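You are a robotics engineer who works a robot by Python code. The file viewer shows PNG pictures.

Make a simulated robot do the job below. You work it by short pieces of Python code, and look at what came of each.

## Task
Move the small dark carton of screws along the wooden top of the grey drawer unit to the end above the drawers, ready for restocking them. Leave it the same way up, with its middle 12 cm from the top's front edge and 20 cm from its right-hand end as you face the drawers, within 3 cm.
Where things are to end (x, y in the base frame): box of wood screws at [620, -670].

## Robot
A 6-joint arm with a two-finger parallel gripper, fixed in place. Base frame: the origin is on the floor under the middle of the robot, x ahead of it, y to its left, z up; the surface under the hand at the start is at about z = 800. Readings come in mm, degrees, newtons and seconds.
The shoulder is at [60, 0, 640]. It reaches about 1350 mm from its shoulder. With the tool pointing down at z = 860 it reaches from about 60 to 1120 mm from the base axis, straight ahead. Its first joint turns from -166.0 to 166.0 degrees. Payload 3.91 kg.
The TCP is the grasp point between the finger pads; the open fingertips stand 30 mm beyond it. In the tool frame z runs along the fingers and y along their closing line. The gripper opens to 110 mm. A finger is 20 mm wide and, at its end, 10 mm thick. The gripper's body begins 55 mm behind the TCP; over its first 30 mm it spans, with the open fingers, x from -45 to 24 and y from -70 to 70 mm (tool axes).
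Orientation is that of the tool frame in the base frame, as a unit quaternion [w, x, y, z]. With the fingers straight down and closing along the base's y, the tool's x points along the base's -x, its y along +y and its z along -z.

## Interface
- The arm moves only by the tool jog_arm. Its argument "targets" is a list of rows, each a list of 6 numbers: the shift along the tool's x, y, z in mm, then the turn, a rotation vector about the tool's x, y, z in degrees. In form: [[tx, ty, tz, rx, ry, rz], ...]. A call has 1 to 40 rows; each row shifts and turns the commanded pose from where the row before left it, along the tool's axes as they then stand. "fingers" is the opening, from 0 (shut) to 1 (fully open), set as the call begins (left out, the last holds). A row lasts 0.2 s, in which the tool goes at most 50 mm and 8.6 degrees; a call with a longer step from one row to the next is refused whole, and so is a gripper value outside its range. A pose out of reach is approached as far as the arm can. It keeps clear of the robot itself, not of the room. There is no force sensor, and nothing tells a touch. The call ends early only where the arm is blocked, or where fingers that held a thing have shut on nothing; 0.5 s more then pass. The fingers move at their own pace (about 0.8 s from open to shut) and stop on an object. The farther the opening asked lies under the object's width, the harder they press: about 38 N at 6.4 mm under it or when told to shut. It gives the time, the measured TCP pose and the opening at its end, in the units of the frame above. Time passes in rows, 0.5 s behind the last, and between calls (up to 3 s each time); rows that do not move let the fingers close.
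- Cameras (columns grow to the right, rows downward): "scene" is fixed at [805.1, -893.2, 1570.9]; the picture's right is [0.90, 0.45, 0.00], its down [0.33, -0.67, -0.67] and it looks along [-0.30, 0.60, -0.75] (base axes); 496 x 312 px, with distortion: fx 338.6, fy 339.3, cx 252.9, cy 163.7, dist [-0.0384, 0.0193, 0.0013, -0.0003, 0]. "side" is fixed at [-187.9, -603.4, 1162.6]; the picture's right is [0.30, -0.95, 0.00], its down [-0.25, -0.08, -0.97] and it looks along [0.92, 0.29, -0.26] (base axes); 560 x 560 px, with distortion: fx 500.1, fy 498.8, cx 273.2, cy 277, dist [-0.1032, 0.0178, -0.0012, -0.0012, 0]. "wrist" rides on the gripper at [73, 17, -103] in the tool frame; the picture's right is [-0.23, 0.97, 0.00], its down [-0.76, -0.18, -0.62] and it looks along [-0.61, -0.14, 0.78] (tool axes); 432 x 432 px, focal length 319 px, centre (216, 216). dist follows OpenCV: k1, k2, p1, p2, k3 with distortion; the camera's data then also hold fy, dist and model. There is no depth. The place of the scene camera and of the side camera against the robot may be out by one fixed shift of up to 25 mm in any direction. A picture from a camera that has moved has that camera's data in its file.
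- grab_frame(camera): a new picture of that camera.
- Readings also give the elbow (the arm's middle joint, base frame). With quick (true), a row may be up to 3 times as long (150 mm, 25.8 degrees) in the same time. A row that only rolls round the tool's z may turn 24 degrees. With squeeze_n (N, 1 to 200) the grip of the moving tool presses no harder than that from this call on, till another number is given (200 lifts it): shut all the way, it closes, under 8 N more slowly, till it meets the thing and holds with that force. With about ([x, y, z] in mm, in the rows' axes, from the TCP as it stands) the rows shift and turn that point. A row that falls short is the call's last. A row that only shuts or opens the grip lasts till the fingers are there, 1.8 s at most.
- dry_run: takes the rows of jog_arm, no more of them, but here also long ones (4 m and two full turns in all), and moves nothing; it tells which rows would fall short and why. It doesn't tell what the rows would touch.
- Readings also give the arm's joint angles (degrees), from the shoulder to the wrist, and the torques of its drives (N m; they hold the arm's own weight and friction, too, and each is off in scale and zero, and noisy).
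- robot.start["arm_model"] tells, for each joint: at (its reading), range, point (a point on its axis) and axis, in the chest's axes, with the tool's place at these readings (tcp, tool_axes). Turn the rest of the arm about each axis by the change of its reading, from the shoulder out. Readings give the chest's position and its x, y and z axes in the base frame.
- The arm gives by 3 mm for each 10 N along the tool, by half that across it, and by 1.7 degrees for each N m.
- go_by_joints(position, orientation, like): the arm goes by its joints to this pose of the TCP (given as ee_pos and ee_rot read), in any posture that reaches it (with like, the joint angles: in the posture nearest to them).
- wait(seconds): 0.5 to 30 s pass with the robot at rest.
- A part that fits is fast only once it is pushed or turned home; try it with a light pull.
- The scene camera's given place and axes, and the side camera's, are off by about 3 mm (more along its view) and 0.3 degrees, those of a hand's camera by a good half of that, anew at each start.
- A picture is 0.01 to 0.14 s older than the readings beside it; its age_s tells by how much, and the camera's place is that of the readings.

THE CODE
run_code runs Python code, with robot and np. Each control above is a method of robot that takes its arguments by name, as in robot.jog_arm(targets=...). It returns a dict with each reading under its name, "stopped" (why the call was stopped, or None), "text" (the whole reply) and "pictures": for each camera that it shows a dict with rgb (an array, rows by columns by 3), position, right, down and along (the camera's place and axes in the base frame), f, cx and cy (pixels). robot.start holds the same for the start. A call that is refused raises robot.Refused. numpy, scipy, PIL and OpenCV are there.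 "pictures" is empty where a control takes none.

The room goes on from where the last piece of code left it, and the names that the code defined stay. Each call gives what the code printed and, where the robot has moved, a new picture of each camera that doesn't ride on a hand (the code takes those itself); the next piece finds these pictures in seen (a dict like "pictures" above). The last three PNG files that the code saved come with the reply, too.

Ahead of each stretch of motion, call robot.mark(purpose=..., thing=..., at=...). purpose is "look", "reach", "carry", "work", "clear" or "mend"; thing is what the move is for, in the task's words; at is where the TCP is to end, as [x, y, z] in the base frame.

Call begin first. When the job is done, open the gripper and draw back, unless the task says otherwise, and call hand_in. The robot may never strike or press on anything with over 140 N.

Request:
begin()

```text
The code runs in /workdir/runs/start0.
time_s: 0.0
ee_pos: [672.1, -254.2, 1056.0]
ee_rot: [0.001, -0.001, 1.0, 0.001]
width: 110.1
joint angles: [22.6, 6.3, 0.0, 84.3, 0.1, 89.1, -22.6]
joint torques: [-0.15, -30.56, 1.22, -22.72, 0.0, -0.24, 0.12]
elbow: [163.2, -41.3, 1222.8]
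chest position: [62.3, -1.0, 637.9]
chest axes: [[1.0, -0.0004, -0.0034], [0.0004, 1.0, 0.001], [0.0034, -0.001, 1.0]]
at 0 s; pictures: scene, side
```

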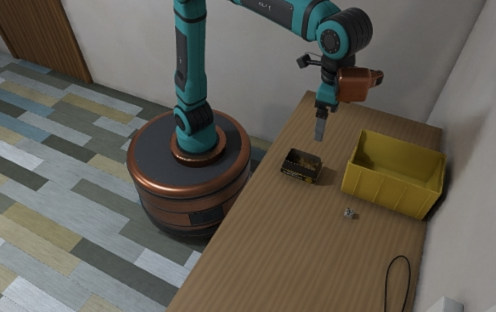

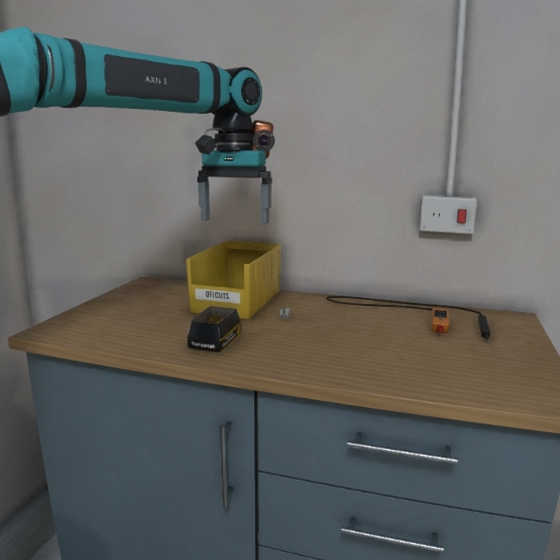

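```python
from PIL import Image
import cv2
print(robot.start.keys())
print(robot.start['arm_model'])
for k,v in robot.start['pictures'].items():
    print(k,{a:b for a,b in v.items() if a!='rgb'})
w=robot.grab_frame(camera='wrist')
print(w['text'])
W0=w['pictures']['wrist']
print({a:b for a,b in W0.items() if a!='rgb'})
def crop(p,box,s,name):
    im=Image.fromarray(p['rgb']).crop(box)
    im=im.resize((im.width*s,im.height*s),Image.BICUBIC); im.save(name)
S0=robot.start['pictures']['scene']; D0=robot.start['pictures']['side']
crop(S0,(265,130,345,200),12,'a.png')
crop(D0,(175,290,255,360),12,'b.png')
crop(W0,(0,0,432,432),2,'c.png')
```

```text
dict_keys(['stopped', 'text', 'time_s', 'ee_pos', 'ee_rot', 'width', 'joint angles', 'joint torques', 'elbow', 'chest position', 'chest axes', 'pictures', 'arm_model'])
{'at': [22.61, 6.28, 0.0, 84.34, 0.14, 89.1, -22.63], 'range': [[-164.0, 164.0], [-84.0, 118.0], [0.0, 0.0], [2.0, 147.0], [-164.0, 164.0], [-115.0, 115.0], [-172.0, 172.0]], 'point': [[-1.6, 0.5, -149.3], [-2.2, 0.6, 0.7], [15.2, -6.6, 177.6], [98.1, -41.4, 585.3], [260.1, -108.8, 630.3], [603.6, -251.9, 627.6], [604.2, -251.9, 557.6]], 'axis': [[0.0034, -0.001, -1.0], [0.3845, 0.9231, 0.0004], [0.0, 0.0, 0.0], [0.3845, 0.9231, 0.0004], [0.9231, -0.3845, -0.0072], [0.3845, 0.9231, 0.0028], [0.0089, -0.0007, -1.0]], 'slides': [False, False, False, False, False, False, False], 'tcp': [605.4, -252.0, 422.6], 'tool_axes': [[-1.0, -0.0002, -0.0089], [-0.0002, 1.0, -0.0007], [0.0089, -0.0007, -1.0]]}
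scene {'position': array([ 805.1, -893.2, 1570.9]), 'right': array([0.8951, 0.4459, 0.    ]), 'down': array([ 0.333 , -0.6684, -0.6651]), 'along': array([-0.2965,  0.5953, -0.7468]), 'f': 338.6, 'cx': 252.9, 'cy': 163.7, 'fy': 339.3, 'dist': array([-0.0384,  0.0193,  0.0013, -0.0003,  0.    ]), 'model': 'radial', 'age_s': 0.044}
wrist {'position': array([ 599.3, -238.5, 1160.7]), 'right': array([0.2283, 0.9736, 0.0013]), 'down': array([ 0.7595, -0.179 ,  0.6254]), 'along': array([ 0.6092, -0.1418, -0.7802]), 'f': 319.0, 'cx': 216.0, 'cy': 216.0, 'age_s': 0.032}
side {'position': array([-187.9, -603.4, 1162.6]), 'right': array([ 0.2995, -0.9541,  0.    ]), 'down': array([-0.249 , -0.0782, -0.9653]), 'along': array([ 0.921 ,  0.2891, -0.261 ]), 'f': 500.1, 'cx': 273.2, 'cy': 277.0, 'fy': 498.8, 'dist': array([-0.1032,  0.0178, -0.0012, -0.0012,  0.    ]), 'model': 'radial', 'age_s': 0.086}
taken
{'position': array([ 599.3, -238.5, 1160.7]), 'right': array([0.2283, 0.9736, 0.0013]), 'down': array([ 0.7595, -0.179 ,  0.6254]), 'along': array([ 0.6092, -0.1418, -0.7802]), 'f': 319.0, 'cx': 216.0, 'cy': 216.0, 'age_s': 0.032}
at 0 s; pictures: a.png, b.png, c.png
```

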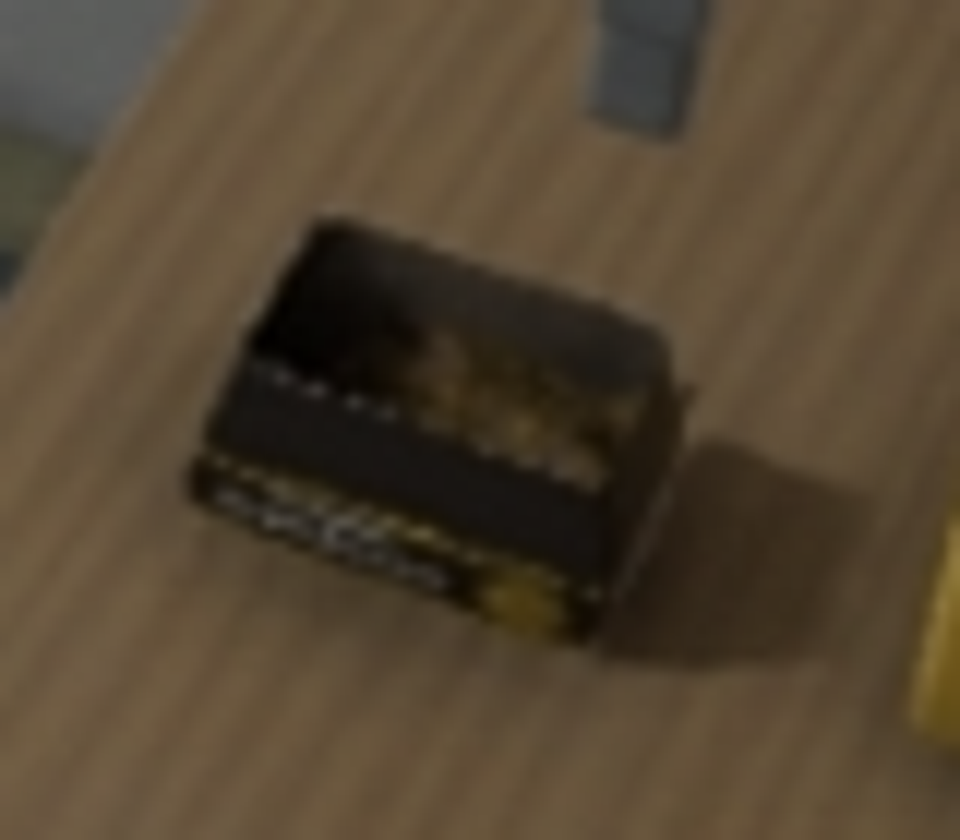

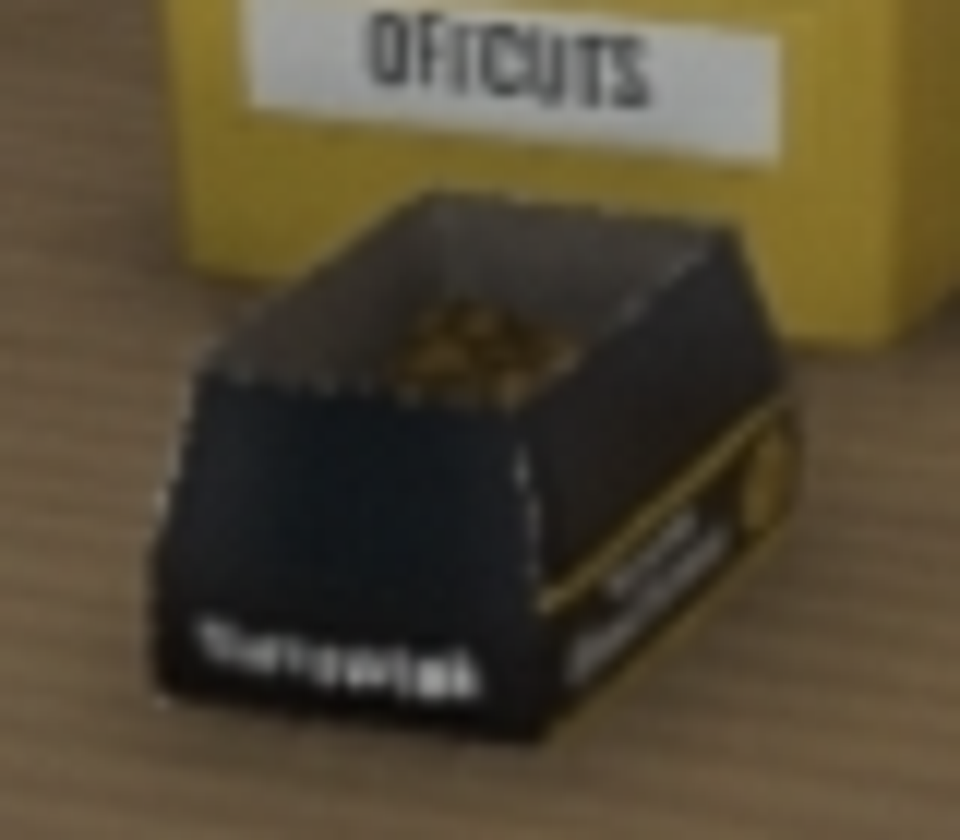

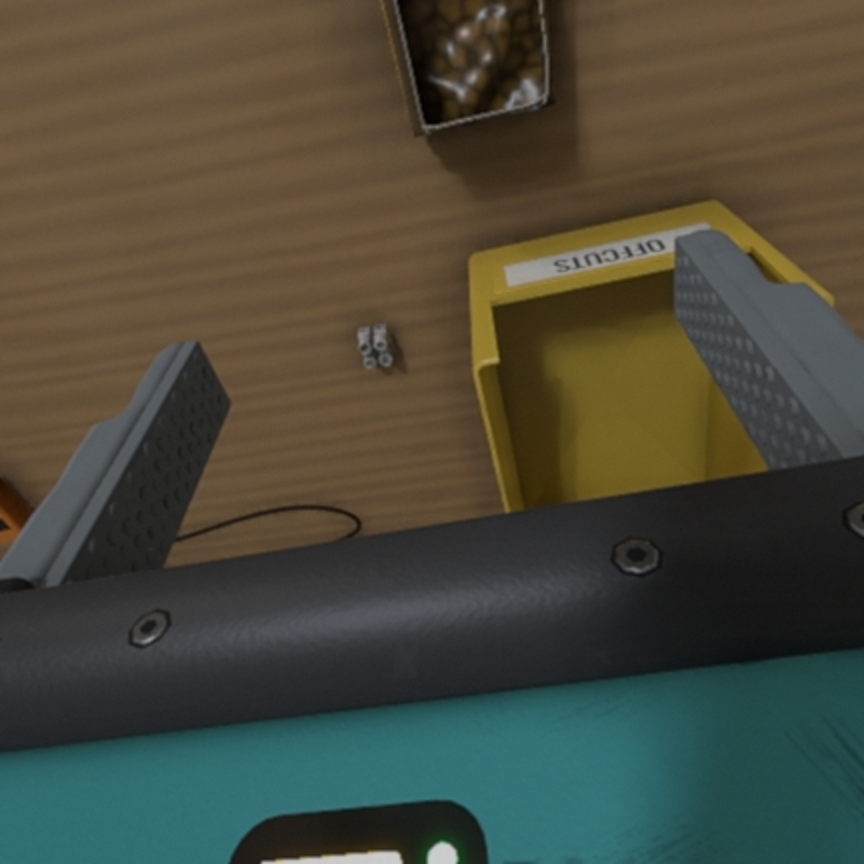

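```python
def ray(p,u,v):
    fy=p.get('fy',p['f'])
    K=np.array([[p['f'],0,p['cx']],[0,fy,p['cy']],[0,0,1.]])
    d=np.array(p.get('dist',np.zeros(5)),float)
    x,y=cv2.undistortPoints(np.array([[[u,v]]],float),K,d)[0,0]
    r=x*p['right']+y*p['down']+p['along']
    return np.array(p['position'],float), r/np.linalg.norm(r)
def onz(p,u,v,z):
    o,r=ray(p,u,v); return o+r*(z-o[2])/r[2]
def tri(*obs):
    A=np.zeros((3,3));b=np.zeros(3);rs=[]
    for p,u,v in obs:
        o,r=ray(p,u,v);M=np.eye(3)-np.outer(r,r);A+=M;b+=M@o;rs.append((o,M))
    X=np.linalg.solve(A,b)
    return X.round(1),[round(float(np.linalg.norm(M@(X-o))),1) for o,M in rs]
def proj(p,X):
    X=np.atleast_2d(X)-p['position']
    c=np.stack([X@p['right'],X@p['down'],X@p['along']],1)
    fy=p.get('fy',p['f'])
    K=np.array([[p['f'],0,p['cx']],[0,fy,p['cy']],[0,0,1.]])
    return cv2.projectPoints(c,np.zeros(3),np.zeros(3),K,np.array(p.get('dist',np.zeros(5)),float))[0][:,0]
s=lambda x,y:(S0,265+x/12-.5,130+y/12-.5)
d=lambda x,y:(D0,175+x/12-.5,290+y/12-.5)
w=lambda x,y:(W0,x/2-.5,y/2-.5)
print('top near right',tri(s(250,362),d(520,412)))
print('top near left',tri(s(325,215),d(203,375)))
print('top far left',tri(s(660,325),d(430,192)),tri(s(660,325),d(430,192),w(547,101)),tri(s(660,325),w(547,101)),tri(d(430,192),w(547,101)))
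print('top far right',tri(s(603,490),d(732,228)),tri(s(603,490),d(732,228),w(426,130)),tri(s(603,490),w(426,130)),tri(d(732,228),w(426,130)))
print('bot near right',tri(s(190,495),d(540,745)))
print('bot far right',tri(s(580,648),d(795,490)))
print('bot near left',onz(*d(160,695),800))
print('block',tri((S0,349,213),(D0,285,314)),tri((S0,349,213),w(375,345)),tri((D0,285,314),w(375,345)))
for uv in [(9,339),(559,420),(535,313),(144,277),(559,357),(280,381)]:
    print(uv,onz(D0,*uv,800))
for uv in [(308,91),(168,310),(442,128)]:
    print(uv,onz(S0,*uv,800))
crop(D0,(180,140,300,240),8,'a.png')
crop(S0,(285,60,365,150),10,'b.png')
crop(D0,(0,230,560,480),2,'c.png')
tcp=np.array(robot.start['ee_pos'])
for sy in(-60,60):
    X=tcp+[0,sy,-30]
    print((proj(D0,X)+.5-[180,140])*8,(proj(S0,X)+.5-[285,60])*10)
```

```text
top near right (array([ 593.2, -254.6,  843.4]), [1.9, 1.9])
top near left (array([ 591.2, -202.2,  844.6]), [1.3, 1.3])
top far left (array([ 679. , -201. ,  845.9]), [1.8, 1.8]) (array([ 675.7, -202.2,  846.2]), [3.7, 2.3, 3.9]) (array([ 675.9, -200.9,  841.1]), [3.1, 3.1]) (array([ 670.9, -203.3,  850. ]), [0.1, 0.1])
top far right (array([ 683.7, -253.7,  842.9]), [2.6, 2.6]) (array([ 678. , -256.5,  844. ]), [6.3, 3.6, 6.5]) (array([ 678.3, -256.5,  838.6]), [5.8, 5.8]) (array([ 670.1, -257.6,  849.7]), [0.4, 0.4])
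bot near right (array([ 583.1, -260.4,  794. ]), [1.6, 1.6])
bot far right (array([ 687.9, -262.7,  796. ]), [3.0, 3.0])
bot near left [ 572.15681037 -201.07073107  800.        ]
block (array([ 811.5, -317.9,  796.3]), [1.3, 1.3]) (array([ 807.5, -323.1,  796.5]), [4.9, 4.9]) (array([ 798.2, -322.1,  802.8]), [1.5, 1.5])
(9, 339) [495.93762137 148.21173856 800.        ]
(559, 420) [ 486.58615312 -804.56670851  800.        ]
(535, 313) [ 970.13409178 -856.22553209  800.        ]
(144, 277) [983.0988242  142.49766984 800.        ]
(559, 357) [ 719.68462806 -853.66790902  800.        ]
(280, 381) [ 495.22584218 -400.22790906  800.        ]
(308, 91) [521.69794788 143.44575401 800.        ]
(168, 310) [ 523.68746378 -749.76197238  800.        ]
(442, 128) [1003.10792772  154.76679274  800.        ]
[[669.03787349 641.12527994]] [[278.42441558 747.25350946]]
[[189.23175602 619.1850923 ]] [[437.52029768 457.90756217]]
at 0 s; pictures: a.png, b.png, c.png
```

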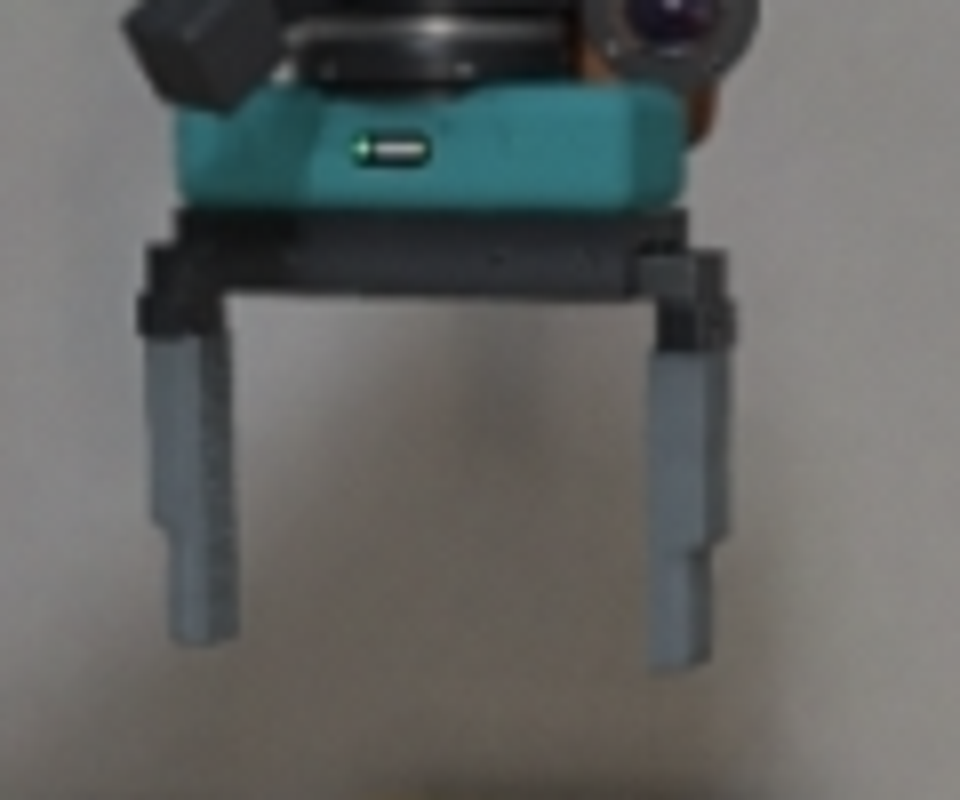

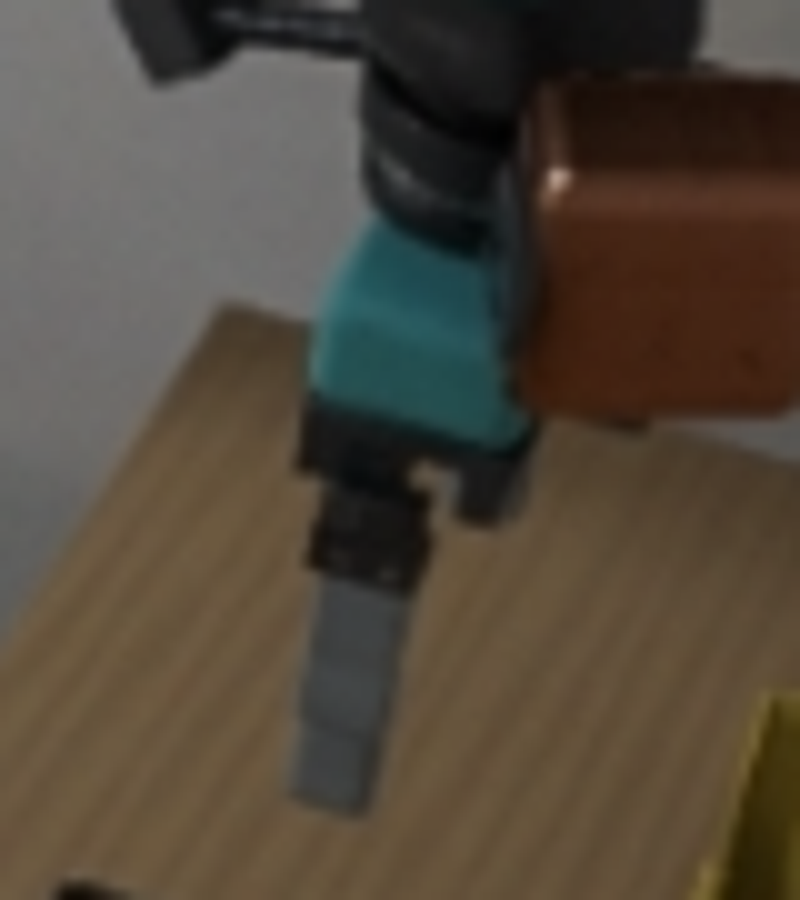

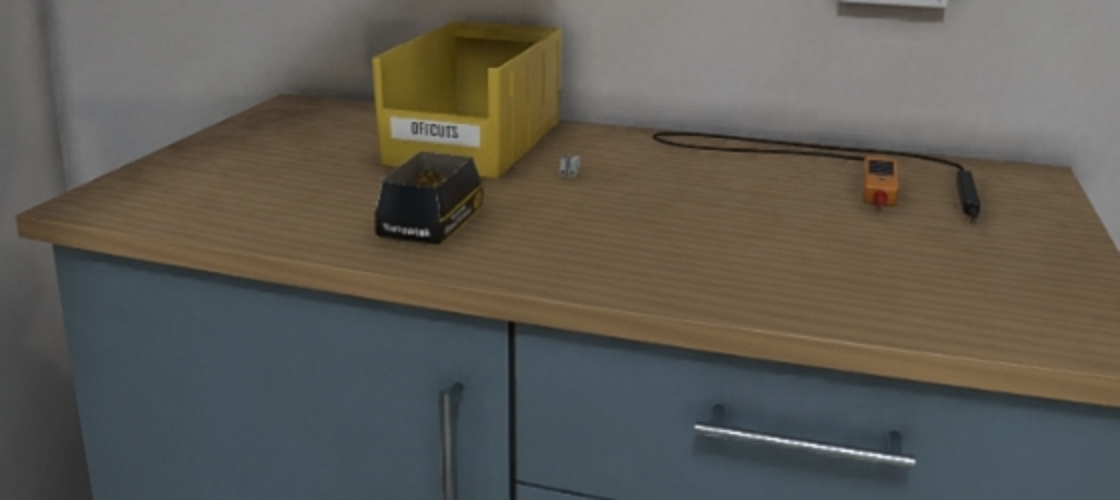

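```python
from scipy.optimize import least_squares
from scipy.spatial.transform import Rotation as Rot
print(tri((D0,180+679/8-.5,140+665/8-.5),(S0,285+332/10-.5,60+803/10-.5)), tcp+[0,-62,-30])
# check the wrist cam with the fingertips
for X in [(-10,-55,-30),(10,-55,-30),(-10,55,-30),(10,55,-30),(-10,-65,-30),(-10,65,-30)]:
    print(X,(proj(W0,tcp+X)+.5)*2)
def sh(p,t):
    q=dict(p);q['position']=p['position']+t;return q
known=[('d',tcp+[0,-60,-30],(180+679/8-.5,140+665/8-.5)),('d',tcp+[0,60,-30],(180+203/8-.5,140+640/8-.5)),('s',tcp+[0,-65,-30],(285+330/10-.5,60+807/10-.5))]
pts=[[('s',)+s(660,325)[1:],('d',)+d(430,192)[1:],('w',)+w(547,101)[1:]],
[('s',)+s(603,490)[1:],('d',)+d(732,228)[1:],('w',)+w(426,130)[1:]],
[('s',349,213),('d',285,314),('w',)+w(375,345)[1:]],
[('s',)+s(250,362)[1:],('d',)+d(520,412)[1:]],
[('s',)+s(325,215)[1:],('d',)+d(203,375)[1:]],
[('s',)+s(190,495)[1:],('d',)+d(540,745)[1:]],
[('s',)+s(580,648)[1:],('d',)+d(795,490)[1:]],
[('s',285+22.3-.5,60+30-.5),('d',8,337.5)],
[('s',442,128),('d',140,277)]]
def cams(x): return {'s':sh(S0,x[:3]+x[3:6]),'d':sh(D0,x[:3]+x[6:9]),'w':W0}
def res(x):
    c=cams(x);r=[]
    for k,X,uv in known: r+=list((proj(c[k],X)[0]-uv)*2)
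    for i,o in enumerate(pts):
        for k,u,v in o: r+=list(proj(c[k],x[9+3*i:12+3*i])[0]-(u,v))
    r+=list(x[3:9]/5)
    return r
c=cams(np.zeros(9))
x0=np.concatenate([np.zeros(9)]+[tri(*[(c[k],u,v) for k,u,v in o])[0] for o in pts])
sol=least_squares(res,x0);print(sol.x.reshape(-1,3).round(1),np.round(sol.fun,1))
C=cams(sol.x);shS=sol.x[:3]+sol.x[3:6];shD=sol.x[:3]+sol.x[6:9]
for z in (800,804):
  for uv in [(8,337.5),(559,417),(535,313),(140,277),(559,357)]:
    print(uv,onz(C['d'],*uv,z))
  for uv in [(307,89.5),(168,310),(442,128)]:
    print(uv,onz(C['s'],*uv,z))
```

```text
(array([ 687. , -313.2, 1016.5]), [2.3, 2.3]) [ 672.1 -316.2 1026. ]
(-10, -55, -30) [[205.58269927 333.62661554]]
(10, -55, -30) [[239.91443257 399.4757817 ]]
(-10, 55, -30) [[675.75944556 231.1991587 ]]
(10, 55, -30) [[675.46154945 312.21944845]]
(-10, -65, -30) [[167.53799606 341.91460985]]
(-10, 65, -30) [[723.83661494 220.72560332]]
[[-1.280e+01 -1.300e+00  8.100e+00]
 [-2.000e+00  9.000e-01  1.100e+00]
 [ 2.000e+00 -9.000e-01 -1.100e+00]
 [ 6.692e+02 -2.036e+02  8.550e+02]
 [ 6.694e+02 -2.575e+02  8.532e+02]
 [ 7.964e+02 -3.218e+02  8.069e+02]
 [ 5.789e+02 -2.571e+02  8.530e+02]
 [ 5.769e+02 -2.051e+02  8.540e+02]
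 [ 5.687e+02 -2.630e+02  8.037e+02]
 [ 6.733e+02 -2.648e+02  8.058e+02]
 [ 4.965e+02  1.603e+02  8.036e+02]
 [ 9.905e+02  1.653e+02  8.006e+02]] [-1.  -0.2 -0.5  0.4 -0.7  0.1  1.6  0.5  1.  -0.4  0.2 -0.7  0.1 -0.3
  1.  -0.   0.3 -0.2 -0.2  0.2  0.7 -0.5  0.4 -0.3  0.1 -0.2  0.1  0.1
 -0.   0.1 -0.1 -0.1  0.  -0.1  0.   0.   0.2 -0.7  0.4  0.3  0.  -0.4
  0.1  0.2 -0.   0.1 -0.1 -0.1 -0.4  0.2  0.2  0.4 -0.2 -0.2]
(8, 337.5) [503.99599932 168.78768212 800.        ]
(559, 417) [ 497.76272861 -812.4684611   800.        ]
(535, 313) [ 981.83998921 -863.29408777  800.        ]
(140, 277) [991.5731904  165.80021925 800.        ]
(559, 357) [ 726.53302966 -860.6868593   800.        ]
(307, 89.5) [496.79714118 162.70460233 800.        ]
(168, 310) [ 505.58030346 -748.47363945  800.        ]
(442, 128) [990.72158406 166.84866415 800.        ]
(8, 337.5) [496.39223087 160.40798277 804.        ]
(559, 417) [ 490.22641384 -810.22944379  804.        ]
(535, 313) [ 969.06520606 -860.50505818  804.        ]
(140, 277) [978.6930789  157.45284889 804.        ]
(559, 357) [ 716.52106465 -857.92604398  804.        ]
(307, 89.5) [498.30235393 157.28822356 804.        ]
(168, 310) [ 507.04048007 -749.21790214  804.        ]
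(442, 128) [989.69417232 161.41103648 804.        ]
at 0 s; pictures: none, as the robot has not moved
```

```python
print('bin',tri((C['s'],349,163),(C['d'],247,264)),tri((C['s'],363,130),(C['d'],188,259)),tri((C['s'],441,194),(C['d'],280,244)))
def Rm(q): return Rot.from_quat([q[1],q[2],q[3],q[0]]).as_matrix()
cmdP=np.array(robot.start['ee_pos'],float); cmdR=Rm(robot.start['ee_rot'])
def rows_for(P,R1=None):
    p=cmdP.copy();R=cmdR.copy();rows=[]
    rv=np.zeros(3) if R1 is None else Rot.from_matrix(cmdR.T@R1).as_rotvec()
    n=len(P)
    for q in P:
        rows.append([float(a) for a in list(R.T@(q-p))+list(np.degrees(rv/n))])
        p=q;R=R@Rot.from_rotvec(rv/n).as_matrix()
    return rows,p,R
def go(P,R1=None,**k):
    global cmdP,cmdR
    rows,p,R=rows_for(P,R1)
    r=robot.jog_arm(targets=rows,**k); cmdP,cmdR=np.array(p),R
    print(r['text']); return r
def ease(n): 
    t=np.arange(1,n+1)/n; return t*t*(3-2*t)
def line(b,n): return [cmdP+(np.array(b,float)-cmdP)*e for e in ease(n)]
robot.mark(purpose='reach',thing='small dark carton of screws',at=[623,-231,840])
r=go(line([623,-231,915],8))
W1=robot.grab_frame(camera='wrist')['pictures']['wrist']
crop(W1,(0,0,432,432),2,'a.png')
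```

```text
bin (array([ 752.7, -251.4,  922. ]), [2.3, 2.3]) (array([ 754.2, -113. ,  923.8]), [0.9, 0.9]) (array([ 982.9, -252.6,  922.2]), [0.1, 0.1])
time_s: 2.9
ee_pos: [624.0, -230.7, 917.8]
ee_rot: [0.001, -0.001, 1.0, 0.001]
width: 110.1
joint angles: [22.4, 2.0, 0.0, 103.9, 0.2, 73.9, -22.4]
joint torques: [0.08, -25.86, 0.29, -22.38, -0.03, -0.01, 0.12]
elbow: [124.2, -25.4, 1231.9]
joints allow a turn about the tool's z of: [190.0, -150.0]
chest position: [62.0, -0.8, 637.9]
chest axes: [[1.0, 0.0, -0.003], [0.0, 1.0, 0.0008], [0.003, -0.0008, 1.0]]
at 3 s; pictures: scene, side, a.png
```

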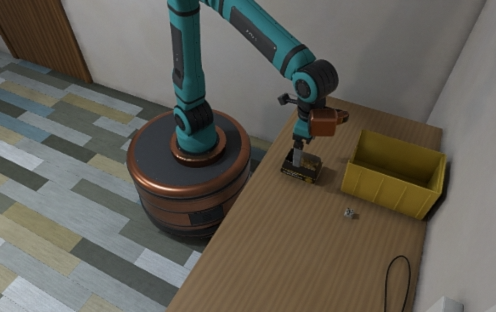

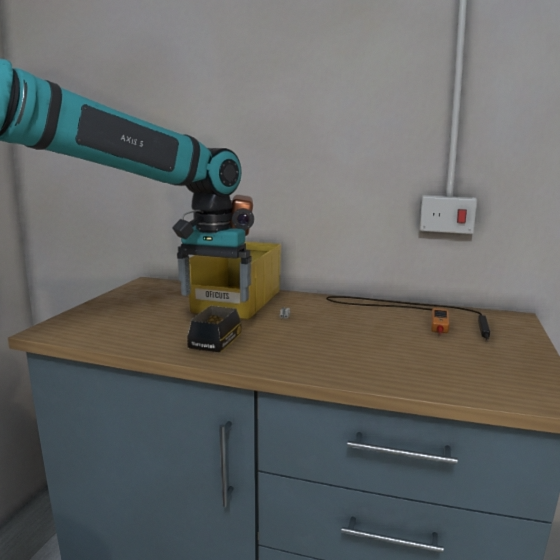

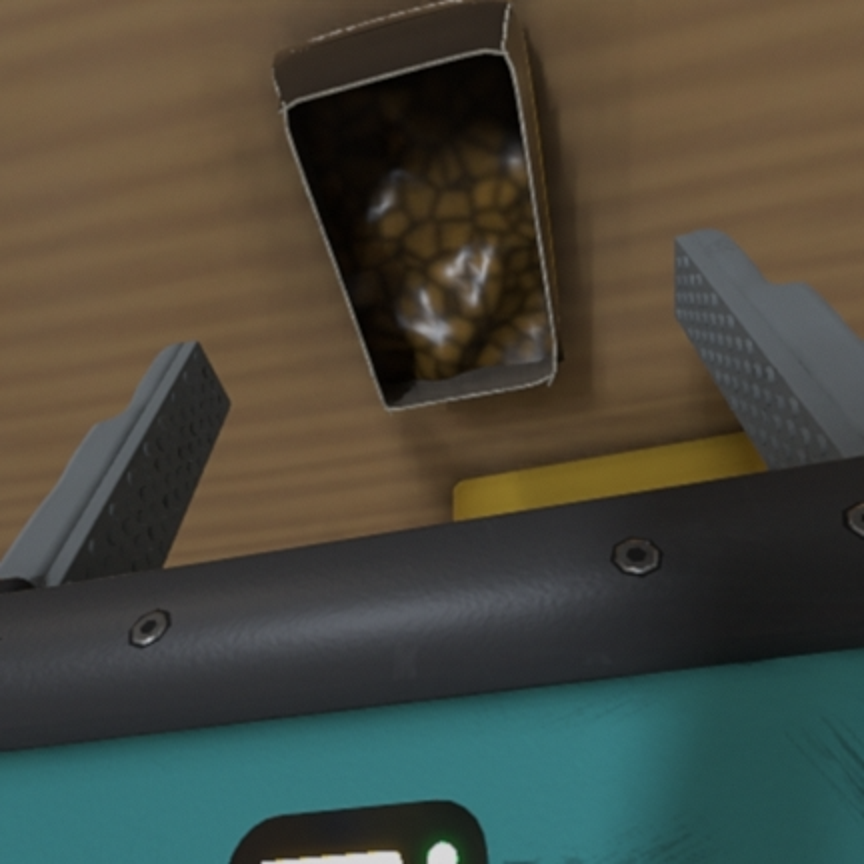

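```python
w1=lambda x,y:(W1,x/2-.5,y/2-.5)
print(W1['position'])
print('far L',tri(w(547,101),w1(553,379)),'far R',tri(w(426,130),w1(389,408)))
print('near R',tri((C['s'],)+s(250,362)[1:],(C['d'],)+d(520,412)[1:],w1(285,107)))
print('near L',tri((C['s'],)+s(325,215)[1:],(C['d'],)+d(203,375)[1:],w1(505,50)))
for z in (850,854):
    Q=np.array([onz(*w1(*p),z) for p in [(285,107),(505,50),(553,379),(389,408)]]);print(Q.round(1),Q.mean(0))
for p in [(275,58),(510,2),(562,358)]: print(onz(*w1(*p),826))
print('bin foot',tri(w(470,257),w1(455,484)))
S1=sh(seen['scene'],shS);D1=sh(seen['side'],shD)
crop(S1,(270,80,370,190),8,'a.png');crop(D1,(165,180,295,360),5,'b.png')
print(tri((S1,309,122),(D1,245,219)))
```

```text
[ 551.2 -215.1 1021.3]
far L (array([ 670.7, -203.3,  851. ]), [0.1, 0.1]) far R (array([ 670.3, -257.8,  850. ]), [0.2, 0.2])
near R (array([ 577.9, -257.2,  852.8]), [1.1, 0.7, 1.4])
near L (array([ 576.9, -204.4,  853.8]), [0.1, 0.7, 0.7])
[[ 576.9 -257.7  850. ]
 [ 577.3 -203.5  850. ]
 [ 671.4 -203.1  850. ]
 [ 670.4 -257.6  850. ]] [ 624.00260065 -230.46692297  850.        ]
[[ 576.3 -256.7  854. ]
 [ 576.7 -203.8  854. ]
 [ 668.6 -203.4  854. ]
 [ 667.6 -256.6  854. ]] [ 622.3025983  -230.10809231  854.        ]
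[ 568.74008483 -261.86667744  826.        ]
[ 570.75072497 -198.98066634  826.        ]
[ 679.98603145 -197.25162653  826.        ]
bin foot (array([ 756. , -251.9,  799.3]), [0.2, 0.2])
(array([ 637.9, -287.4, 1039.1]), [3.7, 3.7])
at 3 s; pictures: a.png, b.png
```

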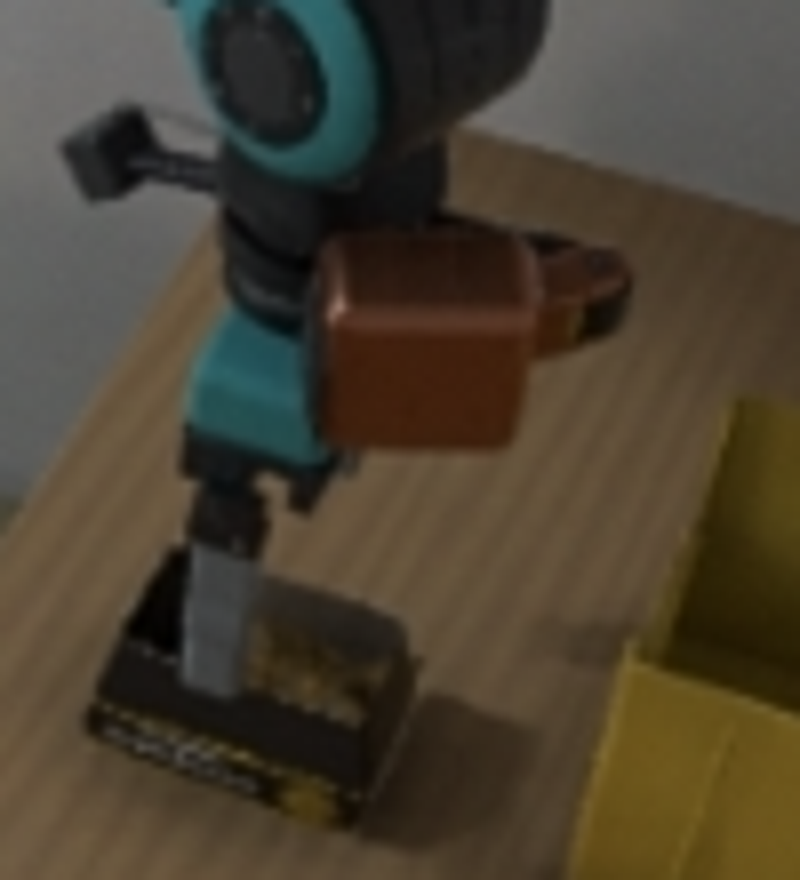

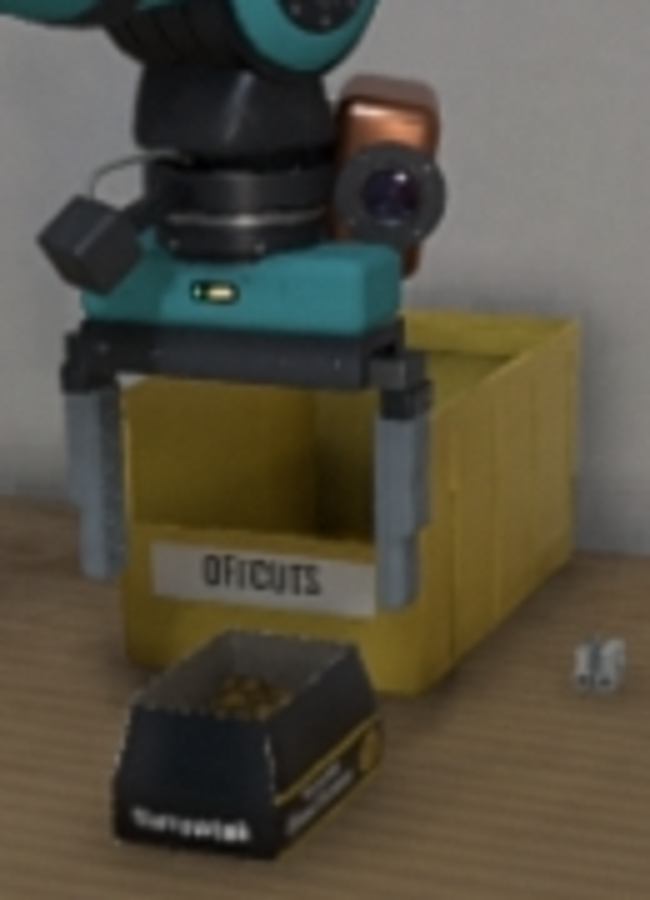

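```python
robot.mark(purpose='reach',thing='small dark carton of screws',at=[623.5,-230.5,837])
r=go(line([623.5,-230.5,837],6))
if r['stopped'] is None:
    r=robot.jog_arm(targets=[[0]*6],fingers=0,squeeze_n=20);print(r['text'])
W2=robot.grab_frame(camera='wrist')['pictures']['wrist']
crop(W2,(0,0,432,432),2,'a.png')
```

```text
time_s: 4.4
ee_pos: [622.6, -230.9, 840.4]
ee_rot: [0.0, -0.001, 1.0, 0.001]
width: 110.1
joint angles: [22.4, 4.0, 0.0, 110.1, 0.2, 65.7, -22.5]
joint torques: [-1.09, -28.33, -0.2, -20.83, 0.02, -0.4, 0.03]
elbow: [140.0, -33.6, 1228.2]
joints allow a turn about the tool's z of: [190.0, -150.0]
chest position: [62.1, -0.9, 637.9]
chest axes: [[1.0, 0.0, -0.0032], [0.0, 1.0, 0.0009], [0.0032, -0.0009, 1.0]]
time_s: 6.6
ee_pos: [622.7, -230.7, 840.5]
ee_rot: [-0.001, 0.001, 1.0, 0.001]
width: 71.8
joint angles: [22.3, 4.0, 0.0, 110.1, 0.1, 65.8, -22.4]
joint torques: [-1.03, -27.53, 0.6, -20.57, 0.25, -1.01, 0.18]
elbow: [140.0, -33.6, 1228.2]
joints allow a turn about the tool's z of: [190.0, -150.0]
chest position: [62.0, -0.9, 637.9]
chest axes: [[1.0, -0.0001, -0.003], [0.0001, 1.0, 0.001], [0.003, -0.001, 1.0]]
at 7 s; pictures: scene, side, a.png
```

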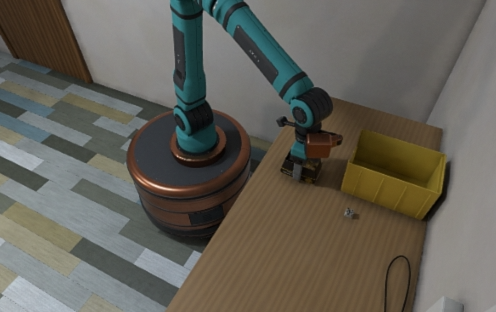

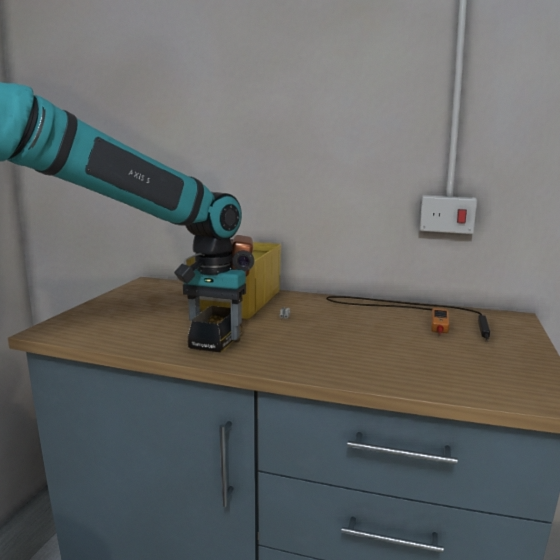

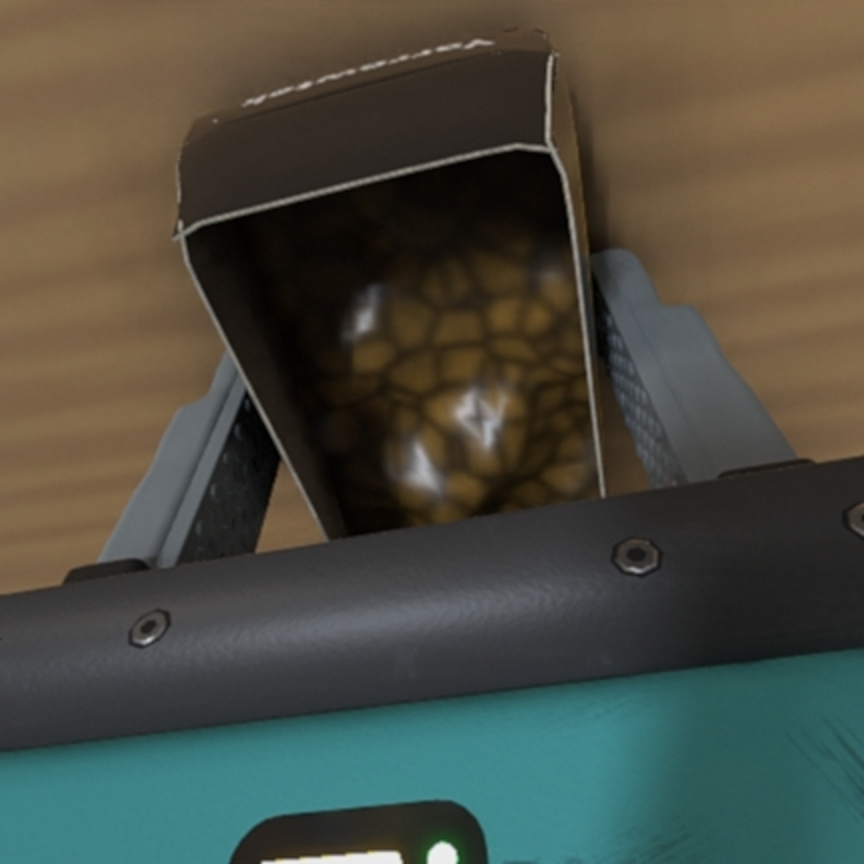

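```python
rows,_,_=rows_for([np.array([623.5,-235,887.]),np.array([620,-670,887.]),np.array([620,-670,837.])])
print(robot.dry_run(targets=rows)['text'])
robot.mark(purpose='carry',thing='small dark carton of screws',at=[620,-670,839])
r=go(line([623.5,-233,882],5))
W3=robot.grab_frame(camera='wrist')['pictures']['wrist']
crop(W3,(0,0,432,432),2,'a.png')
crop(robot.grab_frame(camera='side')['pictures']['side'],(165,240,295,370),6,'b.png')
```

```text
every row is in reach
time_s: 8.0
ee_pos: [621.8, -231.6, 885.8]
ee_rot: [0.001, 0.0, 1.0, -0.002]
width: 71.8
joint angles: [22.4, 2.5, 0.0, 106.8, -0.2, 70.3, -22.3]
joint torques: [-0.34, -28.62, 0.68, -24.48, 0.16, -0.09, 0.04]
elbow: [125.2, -26.9, 1228.7]
joints allow a turn about the tool's z of: [190.0, -150.0]
chest position: [62.2, -0.9, 637.9]
chest axes: [[1.0, 0.0, -0.0032], [0.0, 1.0, 0.0009], [0.0032, -0.0009, 1.0]]
at 8 s; pictures: scene, side, a.png, b.png
```

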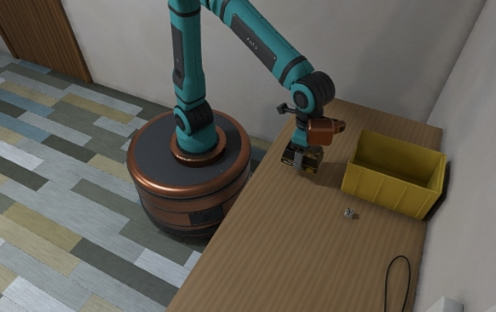

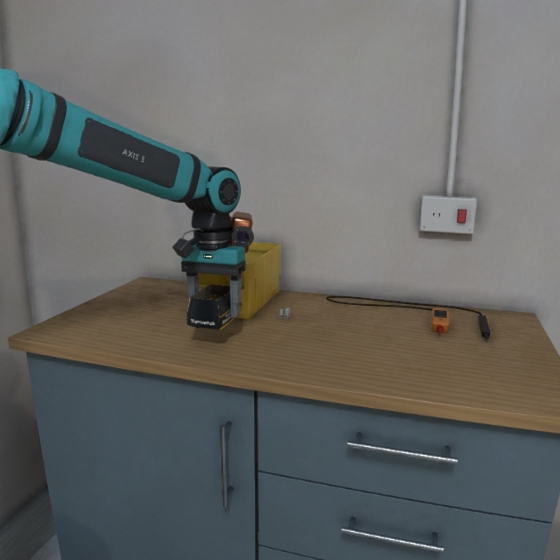

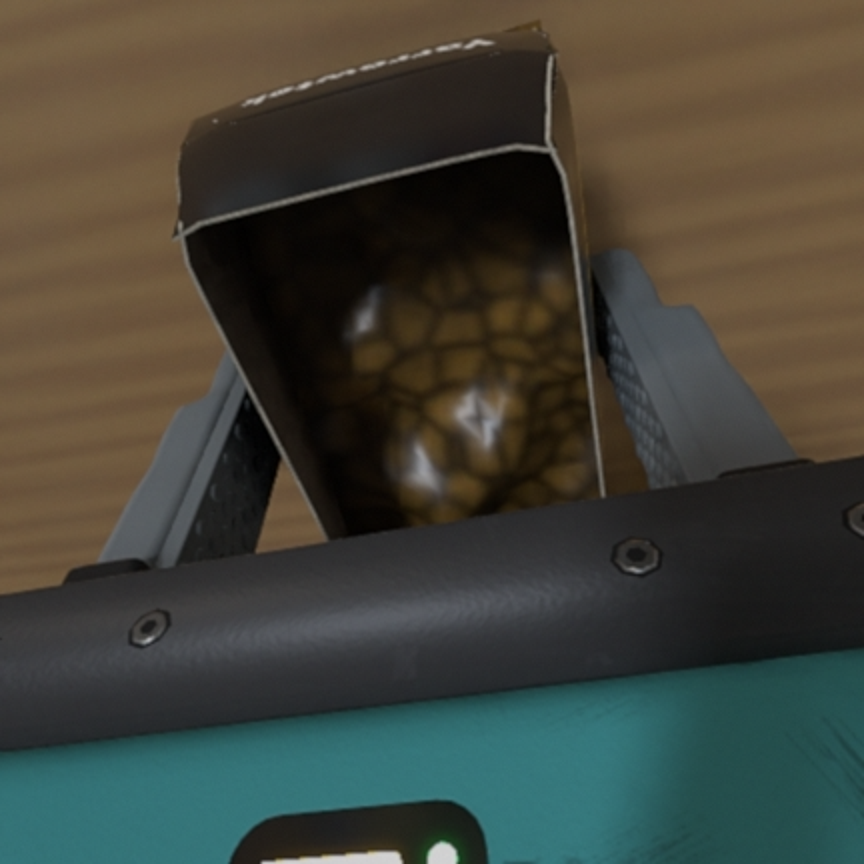

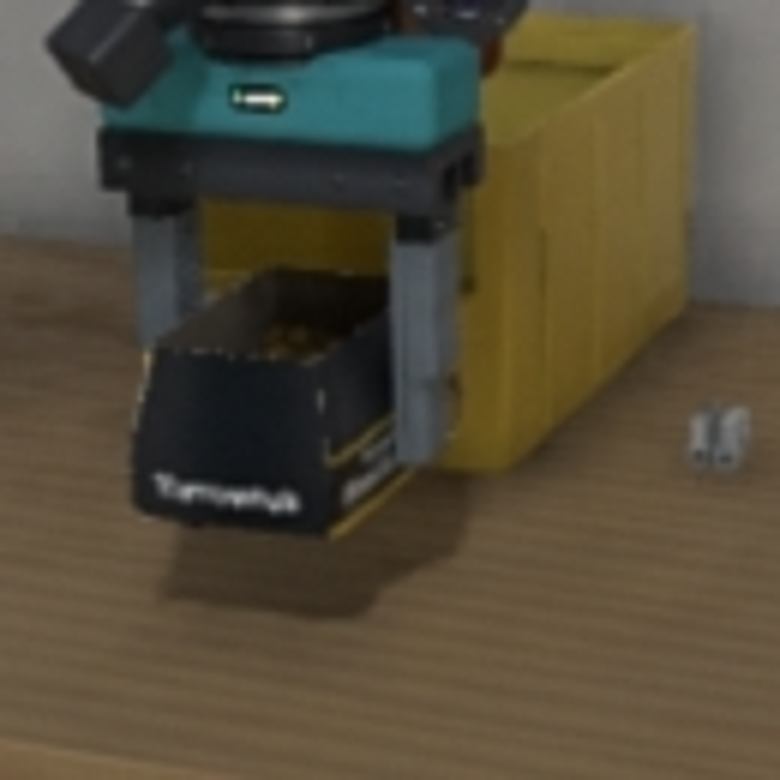

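```python
print('tester',onz(C['d'],441,337,800),onz(C['d'],487,342,800))
a=cmdP.copy();b=np.array([620.5,-669,849.]);n=16
P=[]
for i,e in enumerate(ease(n)):
    t=np.clip(((i+1)/n-.6)/.4,0,1);q=a+(b-a)*e;q[2]=a[2]+(b[2]-a[2])*t*t*(3-2*t);P.append(q)
robot.mark(purpose='carry',thing='small dark carton of screws',at=[620,-669,839])
r=go(P)
W4=robot.grab_frame(camera='wrist')['pictures']['wrist']
crop(W4,(0,0,432,432),2,'a.png')
crop(robot.grab_frame(camera='side')['pictures']['side'],(400,280,530,410),6,'b.png')
```

```text
tester [ 769.50114073 -649.83767518  800.        ] [ 767.1822663 -737.0874062  800.       ]
time_s: 11.6
ee_pos: [618.3, -667.1, 850.3]
ee_rot: [0.0, 0.0, 1.0, 0.0]
width: 71.8
joint angles: [50.1, 28.2, 0.0, 74.9, 0.1, 76.6, -50.1]
joint torques: [-0.9, -53.91, 0.78, -24.8, 0.11, -0.26, 0.37]
elbow: [263.9, -247.6, 1139.9]
joints allow a turn about the tool's z of: [220.0, -120.0]
chest position: [63.2, -2.3, 639.4]
chest axes: [[1.0, 0.0, -0.004], [0.0, 1.0, 0.0037], [0.004, -0.0037, 1.0]]
at 12 s; pictures: scene, side, a.png, b.png
```

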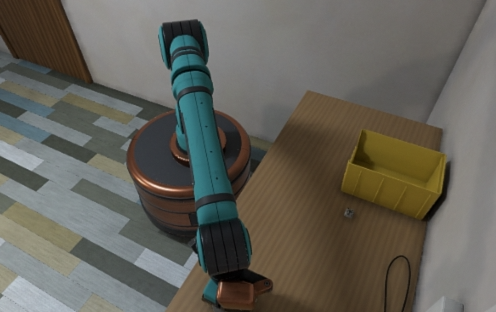

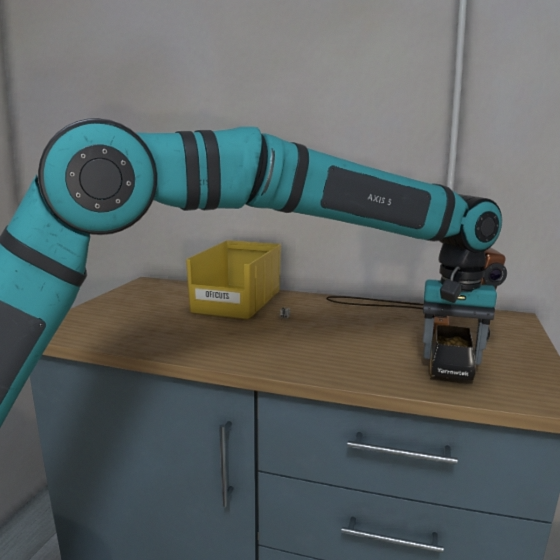

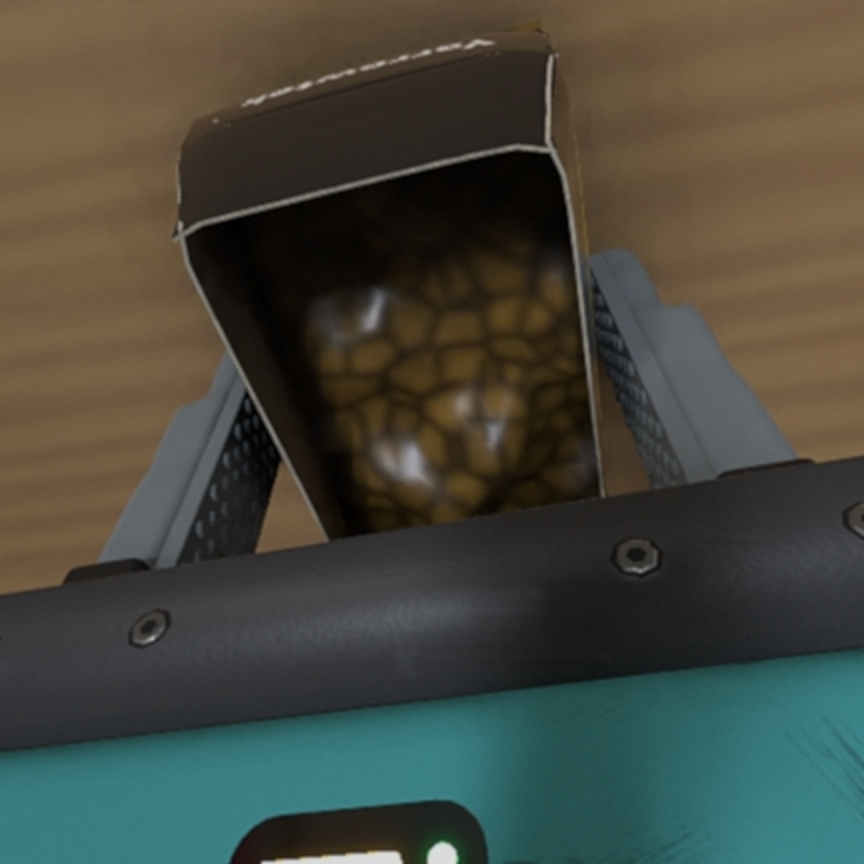

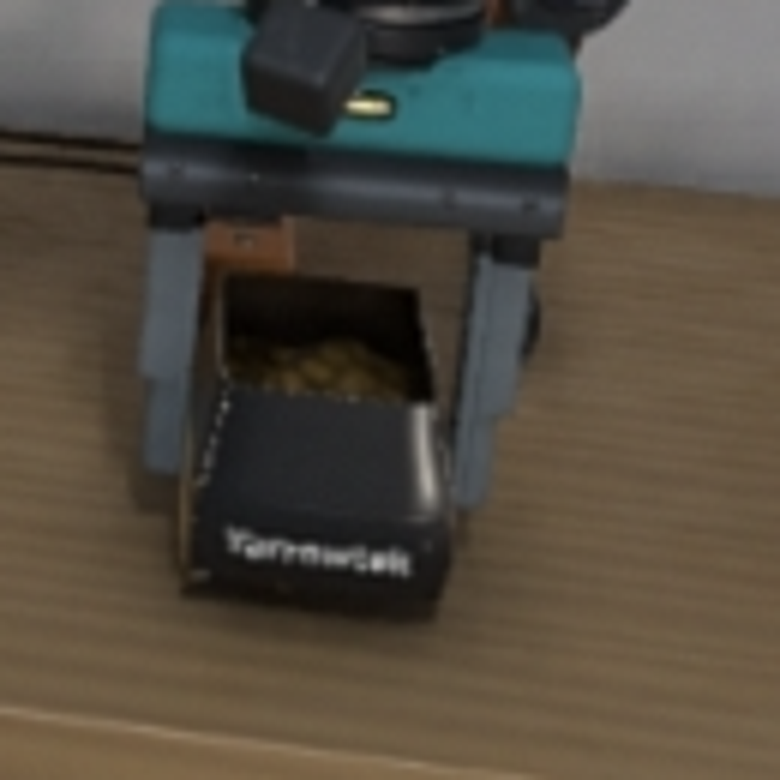

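```python
robot.mark(purpose='carry',thing='small dark carton of screws',at=[620,-669,839])
r=go(line([621,-669.5,836],4))
W5=robot.grab_frame(camera='wrist')['pictures']['wrist']
crop(W5,(0,0,432,432),2,'a.png')
crop(robot.grab_frame(camera='side')['pictures']['side'],(400,280,530,410),6,'b.png')
```

```text
time_s: 12.6
ee_pos: [619.2, -667.5, 839.9]
ee_rot: [0.0, 0.0, 1.0, 0.0]
width: 71.8
joint angles: [50.1, 28.5, 0.0, 75.6, 0.1, 75.6, -50.1]
joint torques: [0.86, -53.0, 1.0, -23.85, -0.07, -0.52, 0.22]
elbow: [267.4, -245.9, 1139.5]
joints allow a turn about the tool's z of: [220.0, -120.0]
chest position: [63.2, -2.3, 639.4]
chest axes: [[1.0, 0.0, -0.0041], [0.0, 1.0, 0.0037], [0.0041, -0.0037, 1.0]]
at 13 s; pictures: scene, side, a.png, b.png
```

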